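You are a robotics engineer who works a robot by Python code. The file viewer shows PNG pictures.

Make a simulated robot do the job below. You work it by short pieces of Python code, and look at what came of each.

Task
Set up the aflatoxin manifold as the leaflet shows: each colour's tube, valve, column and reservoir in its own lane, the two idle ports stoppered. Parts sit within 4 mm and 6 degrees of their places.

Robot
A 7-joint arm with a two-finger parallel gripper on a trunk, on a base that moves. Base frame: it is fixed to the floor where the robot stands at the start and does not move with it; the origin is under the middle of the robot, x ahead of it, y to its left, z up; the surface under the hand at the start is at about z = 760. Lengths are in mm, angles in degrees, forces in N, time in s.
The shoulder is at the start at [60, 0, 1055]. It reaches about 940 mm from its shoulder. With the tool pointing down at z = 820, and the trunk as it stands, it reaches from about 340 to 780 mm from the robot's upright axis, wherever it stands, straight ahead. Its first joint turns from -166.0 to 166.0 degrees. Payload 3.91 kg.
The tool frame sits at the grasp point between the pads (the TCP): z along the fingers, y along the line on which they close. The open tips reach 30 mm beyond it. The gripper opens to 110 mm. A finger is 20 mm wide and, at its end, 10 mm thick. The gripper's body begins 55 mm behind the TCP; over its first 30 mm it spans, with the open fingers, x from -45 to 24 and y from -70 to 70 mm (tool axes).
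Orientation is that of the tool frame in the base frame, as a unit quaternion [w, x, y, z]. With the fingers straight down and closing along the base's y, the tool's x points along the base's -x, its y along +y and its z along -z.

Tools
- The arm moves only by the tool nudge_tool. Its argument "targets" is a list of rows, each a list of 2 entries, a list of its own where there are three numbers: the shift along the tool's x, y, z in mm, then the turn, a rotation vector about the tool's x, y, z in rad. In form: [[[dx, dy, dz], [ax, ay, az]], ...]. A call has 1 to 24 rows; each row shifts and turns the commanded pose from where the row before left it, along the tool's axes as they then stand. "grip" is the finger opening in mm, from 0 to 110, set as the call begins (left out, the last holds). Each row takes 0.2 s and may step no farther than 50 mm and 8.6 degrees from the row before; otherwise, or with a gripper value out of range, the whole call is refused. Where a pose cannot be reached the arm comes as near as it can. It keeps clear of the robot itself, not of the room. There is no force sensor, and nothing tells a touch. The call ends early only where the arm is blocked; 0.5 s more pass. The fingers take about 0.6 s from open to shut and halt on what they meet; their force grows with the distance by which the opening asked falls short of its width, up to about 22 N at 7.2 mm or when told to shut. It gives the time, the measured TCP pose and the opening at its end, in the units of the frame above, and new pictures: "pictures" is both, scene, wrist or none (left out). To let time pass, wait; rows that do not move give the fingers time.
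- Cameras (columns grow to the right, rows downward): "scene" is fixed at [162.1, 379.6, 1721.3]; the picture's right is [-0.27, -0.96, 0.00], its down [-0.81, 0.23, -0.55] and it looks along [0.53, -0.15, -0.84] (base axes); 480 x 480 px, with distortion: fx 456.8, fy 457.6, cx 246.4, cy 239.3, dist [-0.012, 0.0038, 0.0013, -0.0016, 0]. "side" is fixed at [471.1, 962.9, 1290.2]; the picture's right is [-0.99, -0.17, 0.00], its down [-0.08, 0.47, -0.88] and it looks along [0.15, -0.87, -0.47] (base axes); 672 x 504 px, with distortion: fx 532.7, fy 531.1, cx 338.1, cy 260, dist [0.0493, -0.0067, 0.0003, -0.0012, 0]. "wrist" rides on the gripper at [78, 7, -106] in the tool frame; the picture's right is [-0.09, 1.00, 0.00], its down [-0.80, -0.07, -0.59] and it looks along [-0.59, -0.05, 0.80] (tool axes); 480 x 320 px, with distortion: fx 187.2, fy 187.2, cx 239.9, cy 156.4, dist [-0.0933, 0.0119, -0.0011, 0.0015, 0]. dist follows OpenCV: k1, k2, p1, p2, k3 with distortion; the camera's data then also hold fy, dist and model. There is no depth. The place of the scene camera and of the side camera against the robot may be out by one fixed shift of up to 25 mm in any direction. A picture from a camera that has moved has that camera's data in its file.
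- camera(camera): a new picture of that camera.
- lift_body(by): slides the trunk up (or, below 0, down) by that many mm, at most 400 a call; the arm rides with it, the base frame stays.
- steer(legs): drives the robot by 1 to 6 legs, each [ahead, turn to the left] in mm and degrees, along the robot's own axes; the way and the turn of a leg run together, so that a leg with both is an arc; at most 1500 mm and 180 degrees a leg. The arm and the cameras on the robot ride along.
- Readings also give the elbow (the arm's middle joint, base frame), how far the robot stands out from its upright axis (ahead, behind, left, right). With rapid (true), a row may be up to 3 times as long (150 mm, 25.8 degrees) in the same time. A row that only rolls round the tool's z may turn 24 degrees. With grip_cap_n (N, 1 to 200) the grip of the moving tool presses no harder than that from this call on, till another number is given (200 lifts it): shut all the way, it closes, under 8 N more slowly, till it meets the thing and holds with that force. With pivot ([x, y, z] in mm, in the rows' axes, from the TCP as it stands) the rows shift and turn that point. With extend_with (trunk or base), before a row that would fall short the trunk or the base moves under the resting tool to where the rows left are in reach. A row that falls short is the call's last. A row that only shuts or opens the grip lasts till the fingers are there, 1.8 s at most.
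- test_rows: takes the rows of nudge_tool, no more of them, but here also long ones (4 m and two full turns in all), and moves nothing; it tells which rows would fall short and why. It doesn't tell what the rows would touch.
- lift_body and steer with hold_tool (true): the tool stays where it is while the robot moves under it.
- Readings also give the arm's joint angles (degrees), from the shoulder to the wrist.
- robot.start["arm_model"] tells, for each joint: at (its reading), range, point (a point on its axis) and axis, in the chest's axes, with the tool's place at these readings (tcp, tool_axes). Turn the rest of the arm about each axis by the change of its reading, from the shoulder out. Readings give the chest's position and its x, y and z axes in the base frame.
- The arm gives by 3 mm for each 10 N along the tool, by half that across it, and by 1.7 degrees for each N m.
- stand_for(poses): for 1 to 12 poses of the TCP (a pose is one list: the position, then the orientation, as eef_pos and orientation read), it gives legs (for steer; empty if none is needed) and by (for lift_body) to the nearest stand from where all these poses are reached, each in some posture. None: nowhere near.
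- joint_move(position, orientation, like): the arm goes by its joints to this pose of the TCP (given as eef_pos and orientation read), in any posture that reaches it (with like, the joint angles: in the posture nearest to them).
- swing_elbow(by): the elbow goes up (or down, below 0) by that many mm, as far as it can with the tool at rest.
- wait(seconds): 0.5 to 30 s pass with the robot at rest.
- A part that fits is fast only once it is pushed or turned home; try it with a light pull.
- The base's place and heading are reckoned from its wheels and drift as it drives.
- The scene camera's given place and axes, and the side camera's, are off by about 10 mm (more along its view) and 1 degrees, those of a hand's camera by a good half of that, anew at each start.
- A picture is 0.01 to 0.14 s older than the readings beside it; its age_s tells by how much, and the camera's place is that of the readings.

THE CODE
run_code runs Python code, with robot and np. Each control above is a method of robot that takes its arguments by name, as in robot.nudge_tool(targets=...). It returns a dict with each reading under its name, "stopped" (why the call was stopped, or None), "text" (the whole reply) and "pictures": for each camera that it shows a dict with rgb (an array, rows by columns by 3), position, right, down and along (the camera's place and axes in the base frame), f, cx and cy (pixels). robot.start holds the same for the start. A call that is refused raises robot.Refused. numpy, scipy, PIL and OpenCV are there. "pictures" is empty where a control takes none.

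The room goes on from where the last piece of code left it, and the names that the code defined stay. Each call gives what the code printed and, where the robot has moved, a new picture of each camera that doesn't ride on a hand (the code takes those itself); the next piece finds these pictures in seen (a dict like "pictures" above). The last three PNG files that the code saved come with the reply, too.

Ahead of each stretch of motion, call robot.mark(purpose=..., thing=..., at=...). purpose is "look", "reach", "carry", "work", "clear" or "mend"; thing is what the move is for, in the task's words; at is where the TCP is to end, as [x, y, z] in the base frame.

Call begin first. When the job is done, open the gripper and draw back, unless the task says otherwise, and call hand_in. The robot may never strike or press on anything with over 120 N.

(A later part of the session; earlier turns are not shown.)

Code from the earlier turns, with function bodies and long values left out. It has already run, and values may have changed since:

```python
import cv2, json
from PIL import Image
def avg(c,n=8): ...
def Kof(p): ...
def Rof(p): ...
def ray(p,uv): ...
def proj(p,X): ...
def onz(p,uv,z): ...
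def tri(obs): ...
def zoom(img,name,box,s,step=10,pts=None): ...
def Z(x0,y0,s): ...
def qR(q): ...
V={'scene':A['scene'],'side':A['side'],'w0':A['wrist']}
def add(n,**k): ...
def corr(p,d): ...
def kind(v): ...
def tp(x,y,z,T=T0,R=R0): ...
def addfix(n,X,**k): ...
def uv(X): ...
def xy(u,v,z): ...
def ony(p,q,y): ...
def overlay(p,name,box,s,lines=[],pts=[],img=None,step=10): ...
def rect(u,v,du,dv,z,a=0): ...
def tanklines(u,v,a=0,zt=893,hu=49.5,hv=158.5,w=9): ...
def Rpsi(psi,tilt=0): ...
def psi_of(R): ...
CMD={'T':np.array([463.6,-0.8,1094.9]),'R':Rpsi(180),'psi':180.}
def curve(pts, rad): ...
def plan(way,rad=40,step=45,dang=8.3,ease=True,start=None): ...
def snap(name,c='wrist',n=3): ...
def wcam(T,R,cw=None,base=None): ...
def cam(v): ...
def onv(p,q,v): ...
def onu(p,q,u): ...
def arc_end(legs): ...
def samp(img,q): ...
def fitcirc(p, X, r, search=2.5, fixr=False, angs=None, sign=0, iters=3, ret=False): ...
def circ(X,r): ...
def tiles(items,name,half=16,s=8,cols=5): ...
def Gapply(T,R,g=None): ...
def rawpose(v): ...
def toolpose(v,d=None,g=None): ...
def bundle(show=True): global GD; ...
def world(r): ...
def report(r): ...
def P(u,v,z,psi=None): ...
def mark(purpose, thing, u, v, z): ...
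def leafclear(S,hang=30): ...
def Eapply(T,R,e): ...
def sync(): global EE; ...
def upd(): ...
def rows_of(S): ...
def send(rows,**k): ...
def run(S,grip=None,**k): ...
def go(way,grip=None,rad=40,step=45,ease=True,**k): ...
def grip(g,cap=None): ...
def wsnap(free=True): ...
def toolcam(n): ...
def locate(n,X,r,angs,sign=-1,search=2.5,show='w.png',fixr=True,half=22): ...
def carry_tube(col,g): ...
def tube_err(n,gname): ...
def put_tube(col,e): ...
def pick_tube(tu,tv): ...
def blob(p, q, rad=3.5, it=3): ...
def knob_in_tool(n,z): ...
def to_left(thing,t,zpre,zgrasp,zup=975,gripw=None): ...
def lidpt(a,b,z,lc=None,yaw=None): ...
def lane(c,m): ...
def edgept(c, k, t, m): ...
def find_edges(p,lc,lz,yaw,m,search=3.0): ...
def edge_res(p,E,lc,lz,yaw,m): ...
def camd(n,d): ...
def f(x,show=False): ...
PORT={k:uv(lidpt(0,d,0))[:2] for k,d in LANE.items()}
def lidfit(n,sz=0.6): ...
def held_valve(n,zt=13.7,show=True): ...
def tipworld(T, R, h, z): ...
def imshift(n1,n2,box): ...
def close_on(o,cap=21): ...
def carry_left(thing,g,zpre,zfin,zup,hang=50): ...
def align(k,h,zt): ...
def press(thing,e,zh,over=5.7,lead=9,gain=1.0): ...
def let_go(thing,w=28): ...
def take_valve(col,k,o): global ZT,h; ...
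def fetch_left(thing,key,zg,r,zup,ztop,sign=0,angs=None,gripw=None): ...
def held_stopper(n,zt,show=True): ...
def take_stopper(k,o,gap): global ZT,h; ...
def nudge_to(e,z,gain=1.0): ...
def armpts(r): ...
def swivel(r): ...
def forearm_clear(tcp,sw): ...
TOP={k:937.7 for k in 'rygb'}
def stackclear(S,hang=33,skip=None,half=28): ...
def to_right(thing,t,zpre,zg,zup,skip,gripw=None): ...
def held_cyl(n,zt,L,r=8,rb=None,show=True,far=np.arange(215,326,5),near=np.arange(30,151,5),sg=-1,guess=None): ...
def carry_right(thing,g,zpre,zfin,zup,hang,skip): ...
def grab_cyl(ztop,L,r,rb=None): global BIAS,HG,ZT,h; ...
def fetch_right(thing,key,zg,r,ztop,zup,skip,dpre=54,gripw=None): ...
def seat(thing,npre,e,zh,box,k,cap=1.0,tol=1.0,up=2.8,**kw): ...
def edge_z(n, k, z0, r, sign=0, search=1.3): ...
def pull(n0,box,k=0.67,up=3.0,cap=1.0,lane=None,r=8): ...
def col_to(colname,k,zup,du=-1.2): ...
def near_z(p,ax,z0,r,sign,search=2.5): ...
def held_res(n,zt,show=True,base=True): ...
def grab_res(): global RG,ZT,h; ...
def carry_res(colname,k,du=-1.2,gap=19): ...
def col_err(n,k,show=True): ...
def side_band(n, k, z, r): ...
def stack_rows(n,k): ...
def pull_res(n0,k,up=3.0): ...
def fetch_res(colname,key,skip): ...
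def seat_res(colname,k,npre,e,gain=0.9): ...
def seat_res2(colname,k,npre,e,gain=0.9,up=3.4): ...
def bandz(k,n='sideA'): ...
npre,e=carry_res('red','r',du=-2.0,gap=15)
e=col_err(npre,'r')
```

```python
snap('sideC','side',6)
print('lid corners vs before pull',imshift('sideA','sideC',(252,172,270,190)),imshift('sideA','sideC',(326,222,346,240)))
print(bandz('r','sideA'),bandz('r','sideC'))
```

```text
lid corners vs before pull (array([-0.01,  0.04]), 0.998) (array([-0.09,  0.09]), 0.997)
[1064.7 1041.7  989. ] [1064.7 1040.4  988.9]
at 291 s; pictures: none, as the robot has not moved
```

```python
c=uv(CMD['T'])
S=plan([P(c[0],c[1],1140),P(612,-150,1195)],rad=[25],step=40)
print(np.round([uv(s[:3]) for s in S])); print(robot.test_rows(targets=rows_of(S))['text'])
print(leafclear(S),min(forearm_clear(uv(s[:3]),35) for s in S))
own=[uv(s[:3]) for s in S if uv(s[:3])[2]<1108]; assert all(np.linalg.norm(s[:2]-c[:2])<1.5 for s in own)
mark('clear','red reservoir',612,-150,1195); grip(36,cap=200); TOP['r']=1069.5
run(S)
nf=wsnap(); snap('sideF','side',8); snap('sceneF','scene',8)
Image.fromarray(cv2.resize(V['sideF']['rgb'][95:315,235:365],None,fx=5,fy=5,interpolation=cv2.INTER_CUBIC)).save('a.png')
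Image.fromarray(cv2.resize(V['sceneF']['rgb'][125:305,255:415],None,fx=6,fy=6,interpolation=cv2.INTER_CUBIC)).save('b.png')
Image.fromarray(cv2.resize(V[nf]['rgb'],None,fx=2.5,fy=2.5,interpolation=cv2.INTER_CUBIC)).save('c.png')
```

```text
[[ 626. -224. 1084.]
 [ 626. -224. 1116.]
 [ 624. -214. 1146.]
 [ 619. -189. 1166.]
 [ 614. -163. 1185.]
 [ 612. -150. 1195.]]
every row is in reach
179 344
t 292.0 stop None uvz [ 626.9 -225.  1064. ] meas-cmd [ 1.4 -0.6 -0.5] rot [-0.06  0.1  -0.29] grip 36.1 j [-85.1, -4.2, -69.5, 133.5, -5.3, 48.2, 108.9] chest 1095.3
t 293.7 stop None uvz [ 613.9 -151.  1195.8] meas-cmd [ 1.9 -1.   0.8] rot [-0.16  0.04 -0.29] grip 36.1 j [-81.5, -13.2, -46.5, 117.2, -10.0, 72.4, 128.7] chest 1095.5
wa122 pose-cmd [ 1.51 -0.32  0.88]
at 294 s; pictures: scene, side, a.png, b.png, c.png
```

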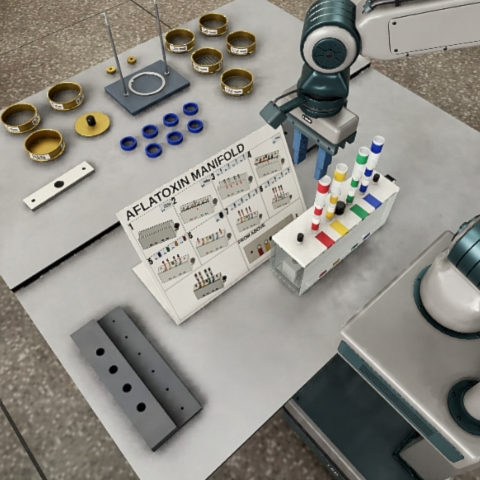

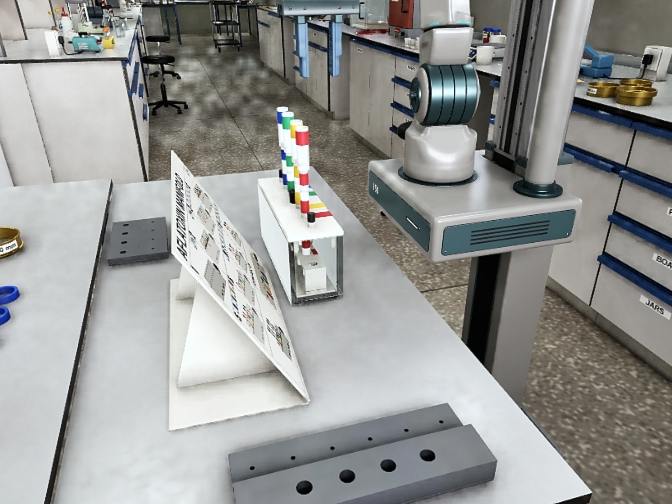

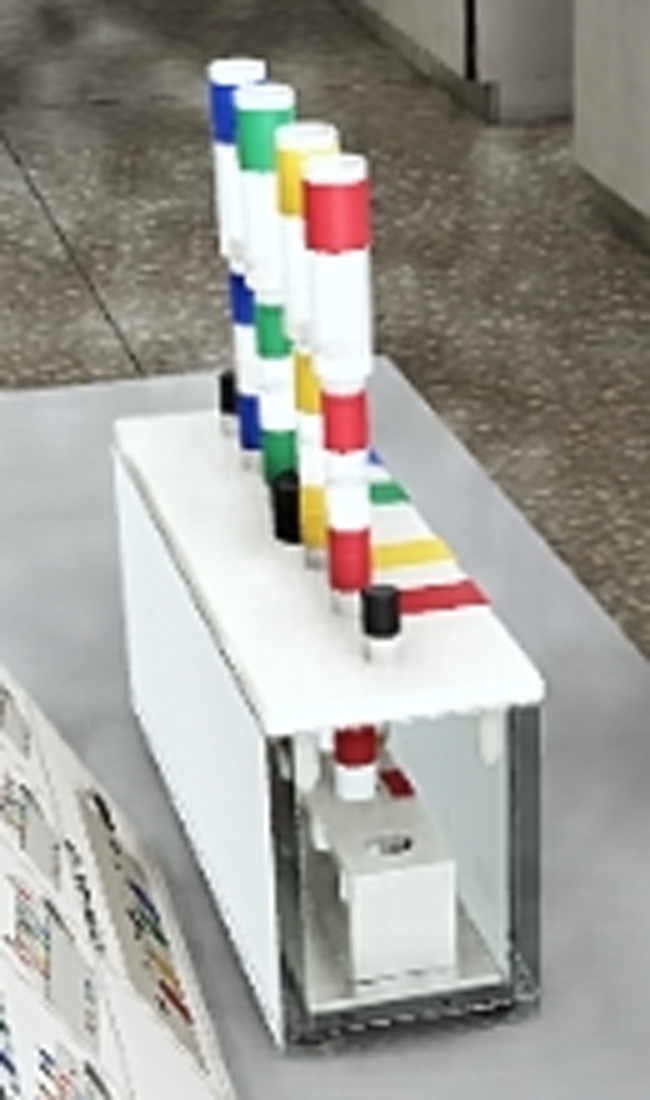

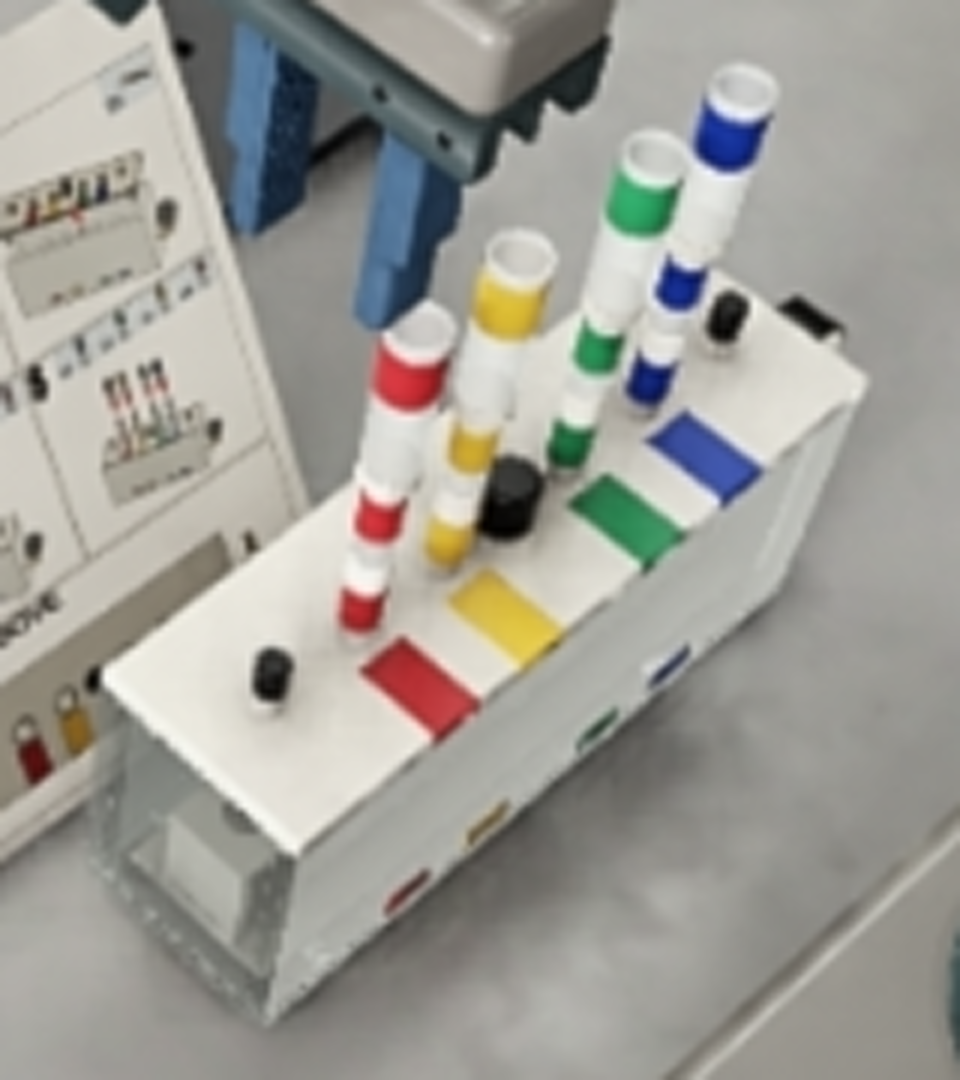

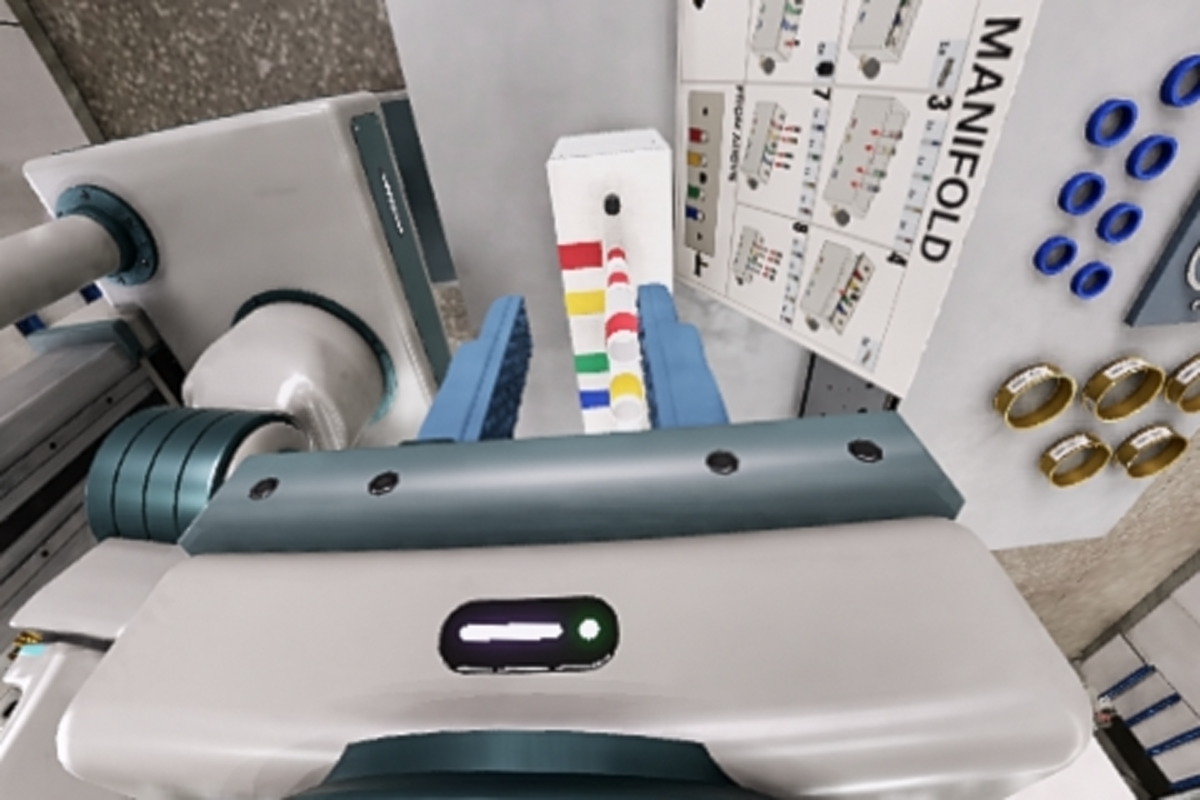

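```python
for k in 'rygb':
    try: print(k,bandz(k,'sideF'))
    except Exception as ex: print(k,ex)
cs=[circ(xy(*PORT[k],1069.7),11) for k in 'rygb']+[circ(xy(*PORT[k],988),8) for k in 'rygb']
overlay(cam('sceneF'),'b.png',(290,125,405,260),8,cs)
overlay(cam('sideF'),'a.png',(250,100,350,245),8,cs)
print([k for k in V if 'scene' in k][:8])
s0=robot.start['pictures']; print(s0.keys())
Image.fromarray(np.hstack([cv2.resize(s0['scene']['rgb'],None,fx=1.6,fy=1.6),cv2.resize(V['sceneF']['rgb'],None,fx=1.6,fy=1.6)])).save('c.png')
```

```text
r [1064.7 1040.5  988.9]
y [1065.5 1041.1  989.4]
g [1064.9 1041.4  988.8]
b [1064.5 1041.2  988.1]
['scene', 'scene5', 'scene6', 'scene8', 'scene9', 'scenea0', 'scenea4', 'scenea23']
dict_keys(['scene', 'wrist', 'side'])
at 294 s; pictures: b.png, a.png, c.png
```

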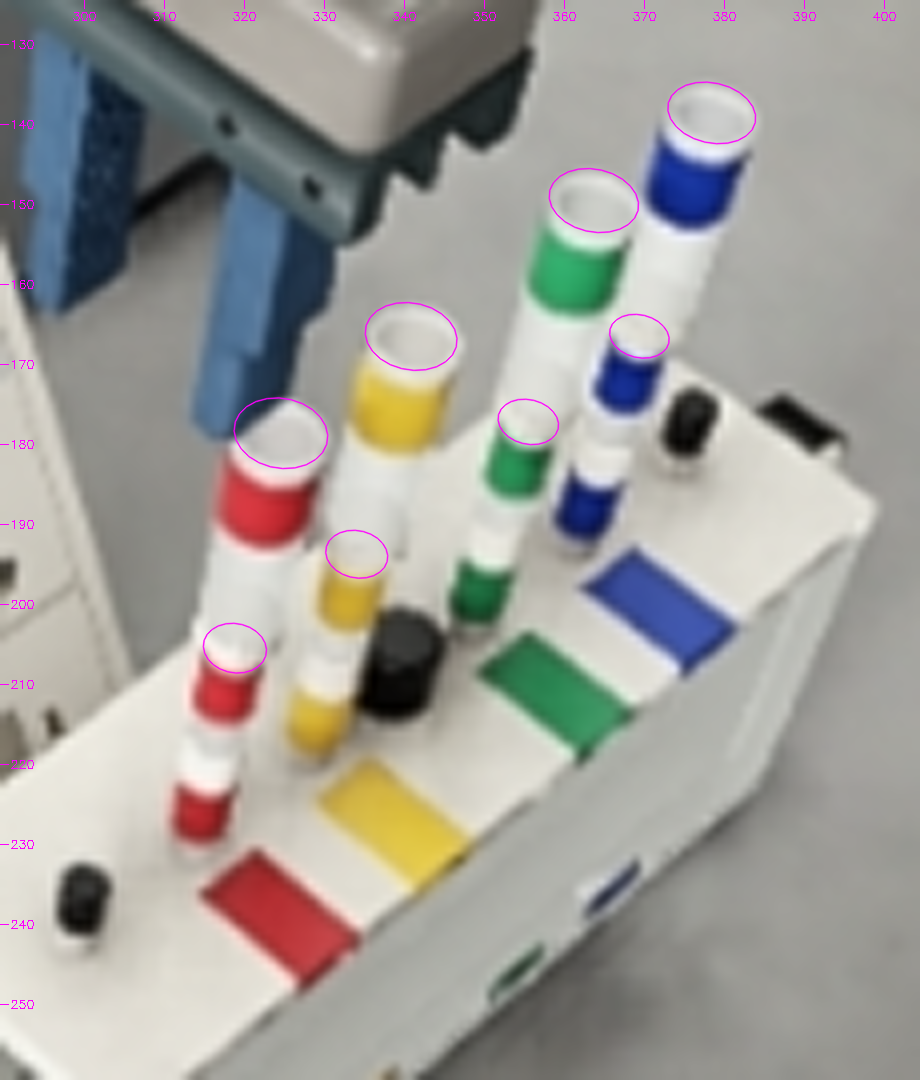

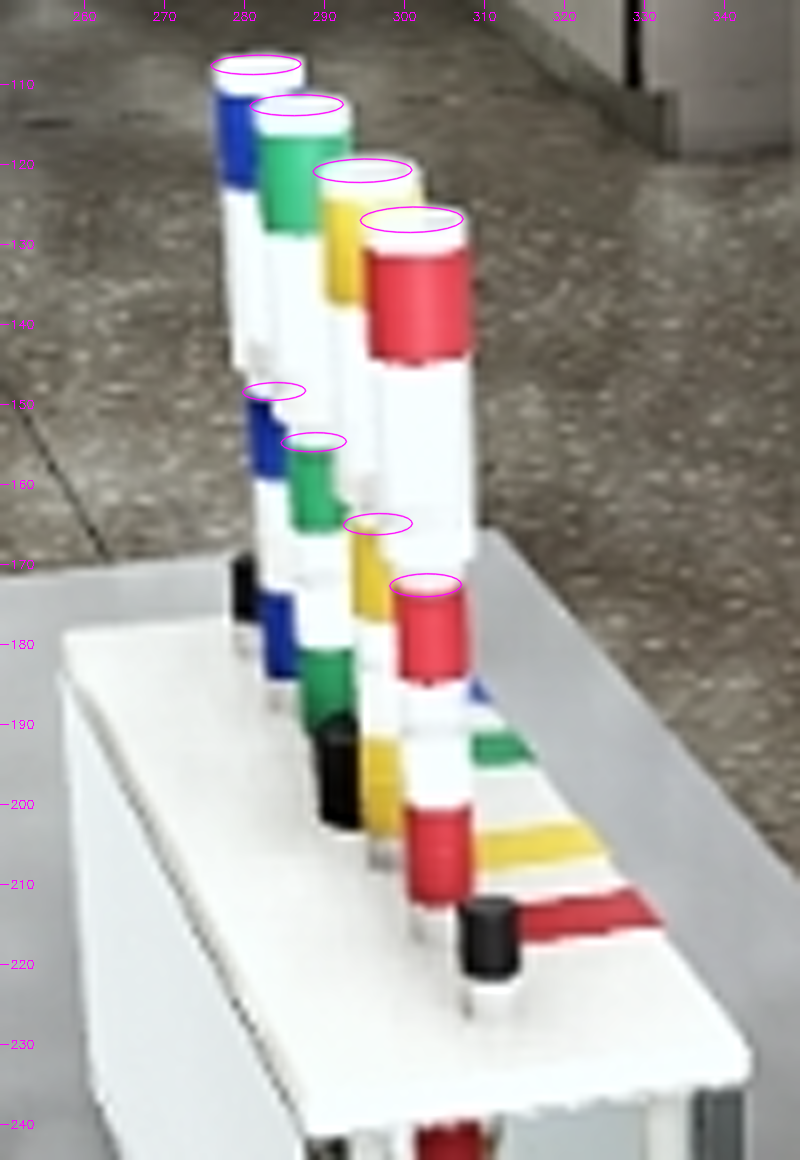

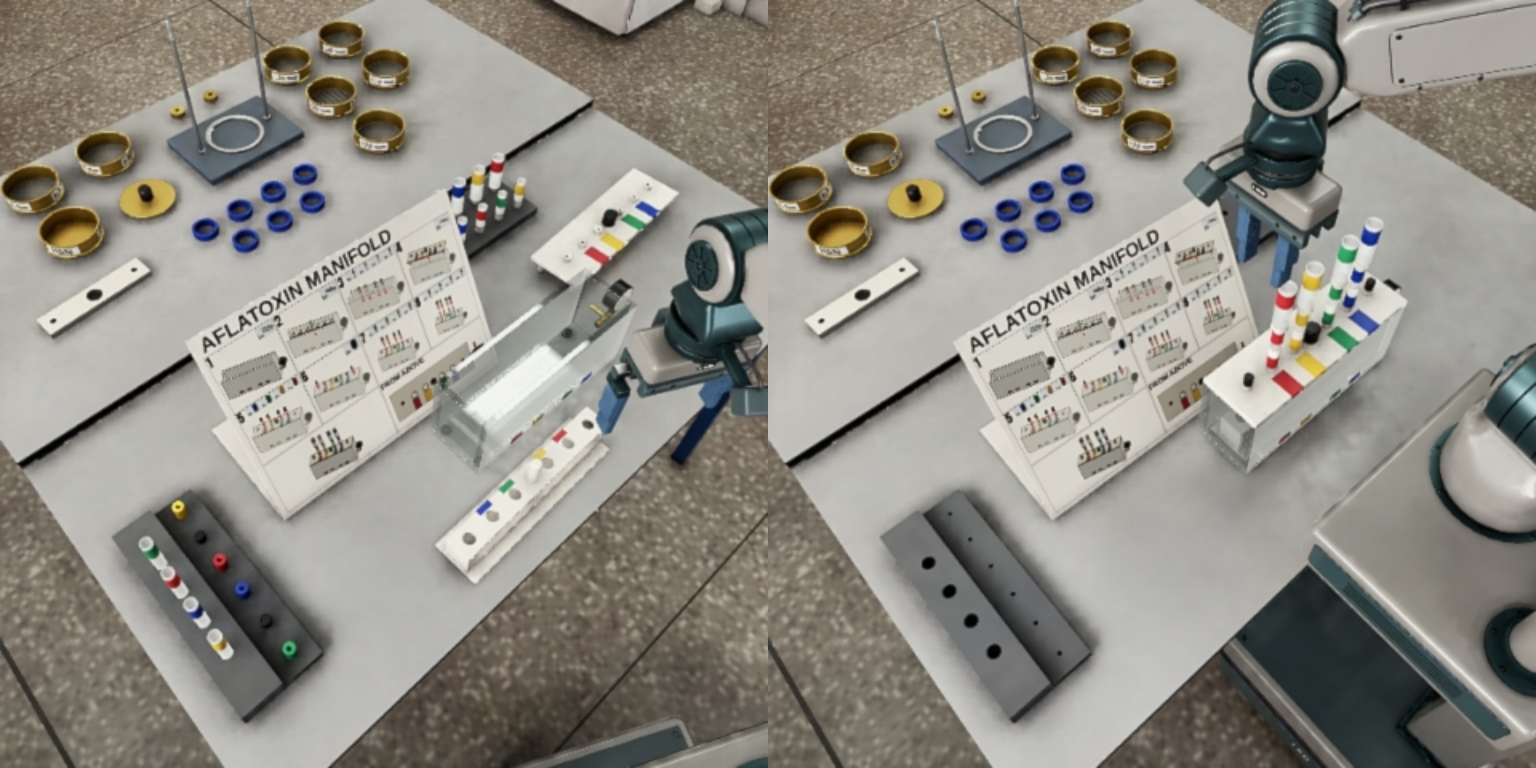

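Request:
hand_in()

```text
Handed in.
```

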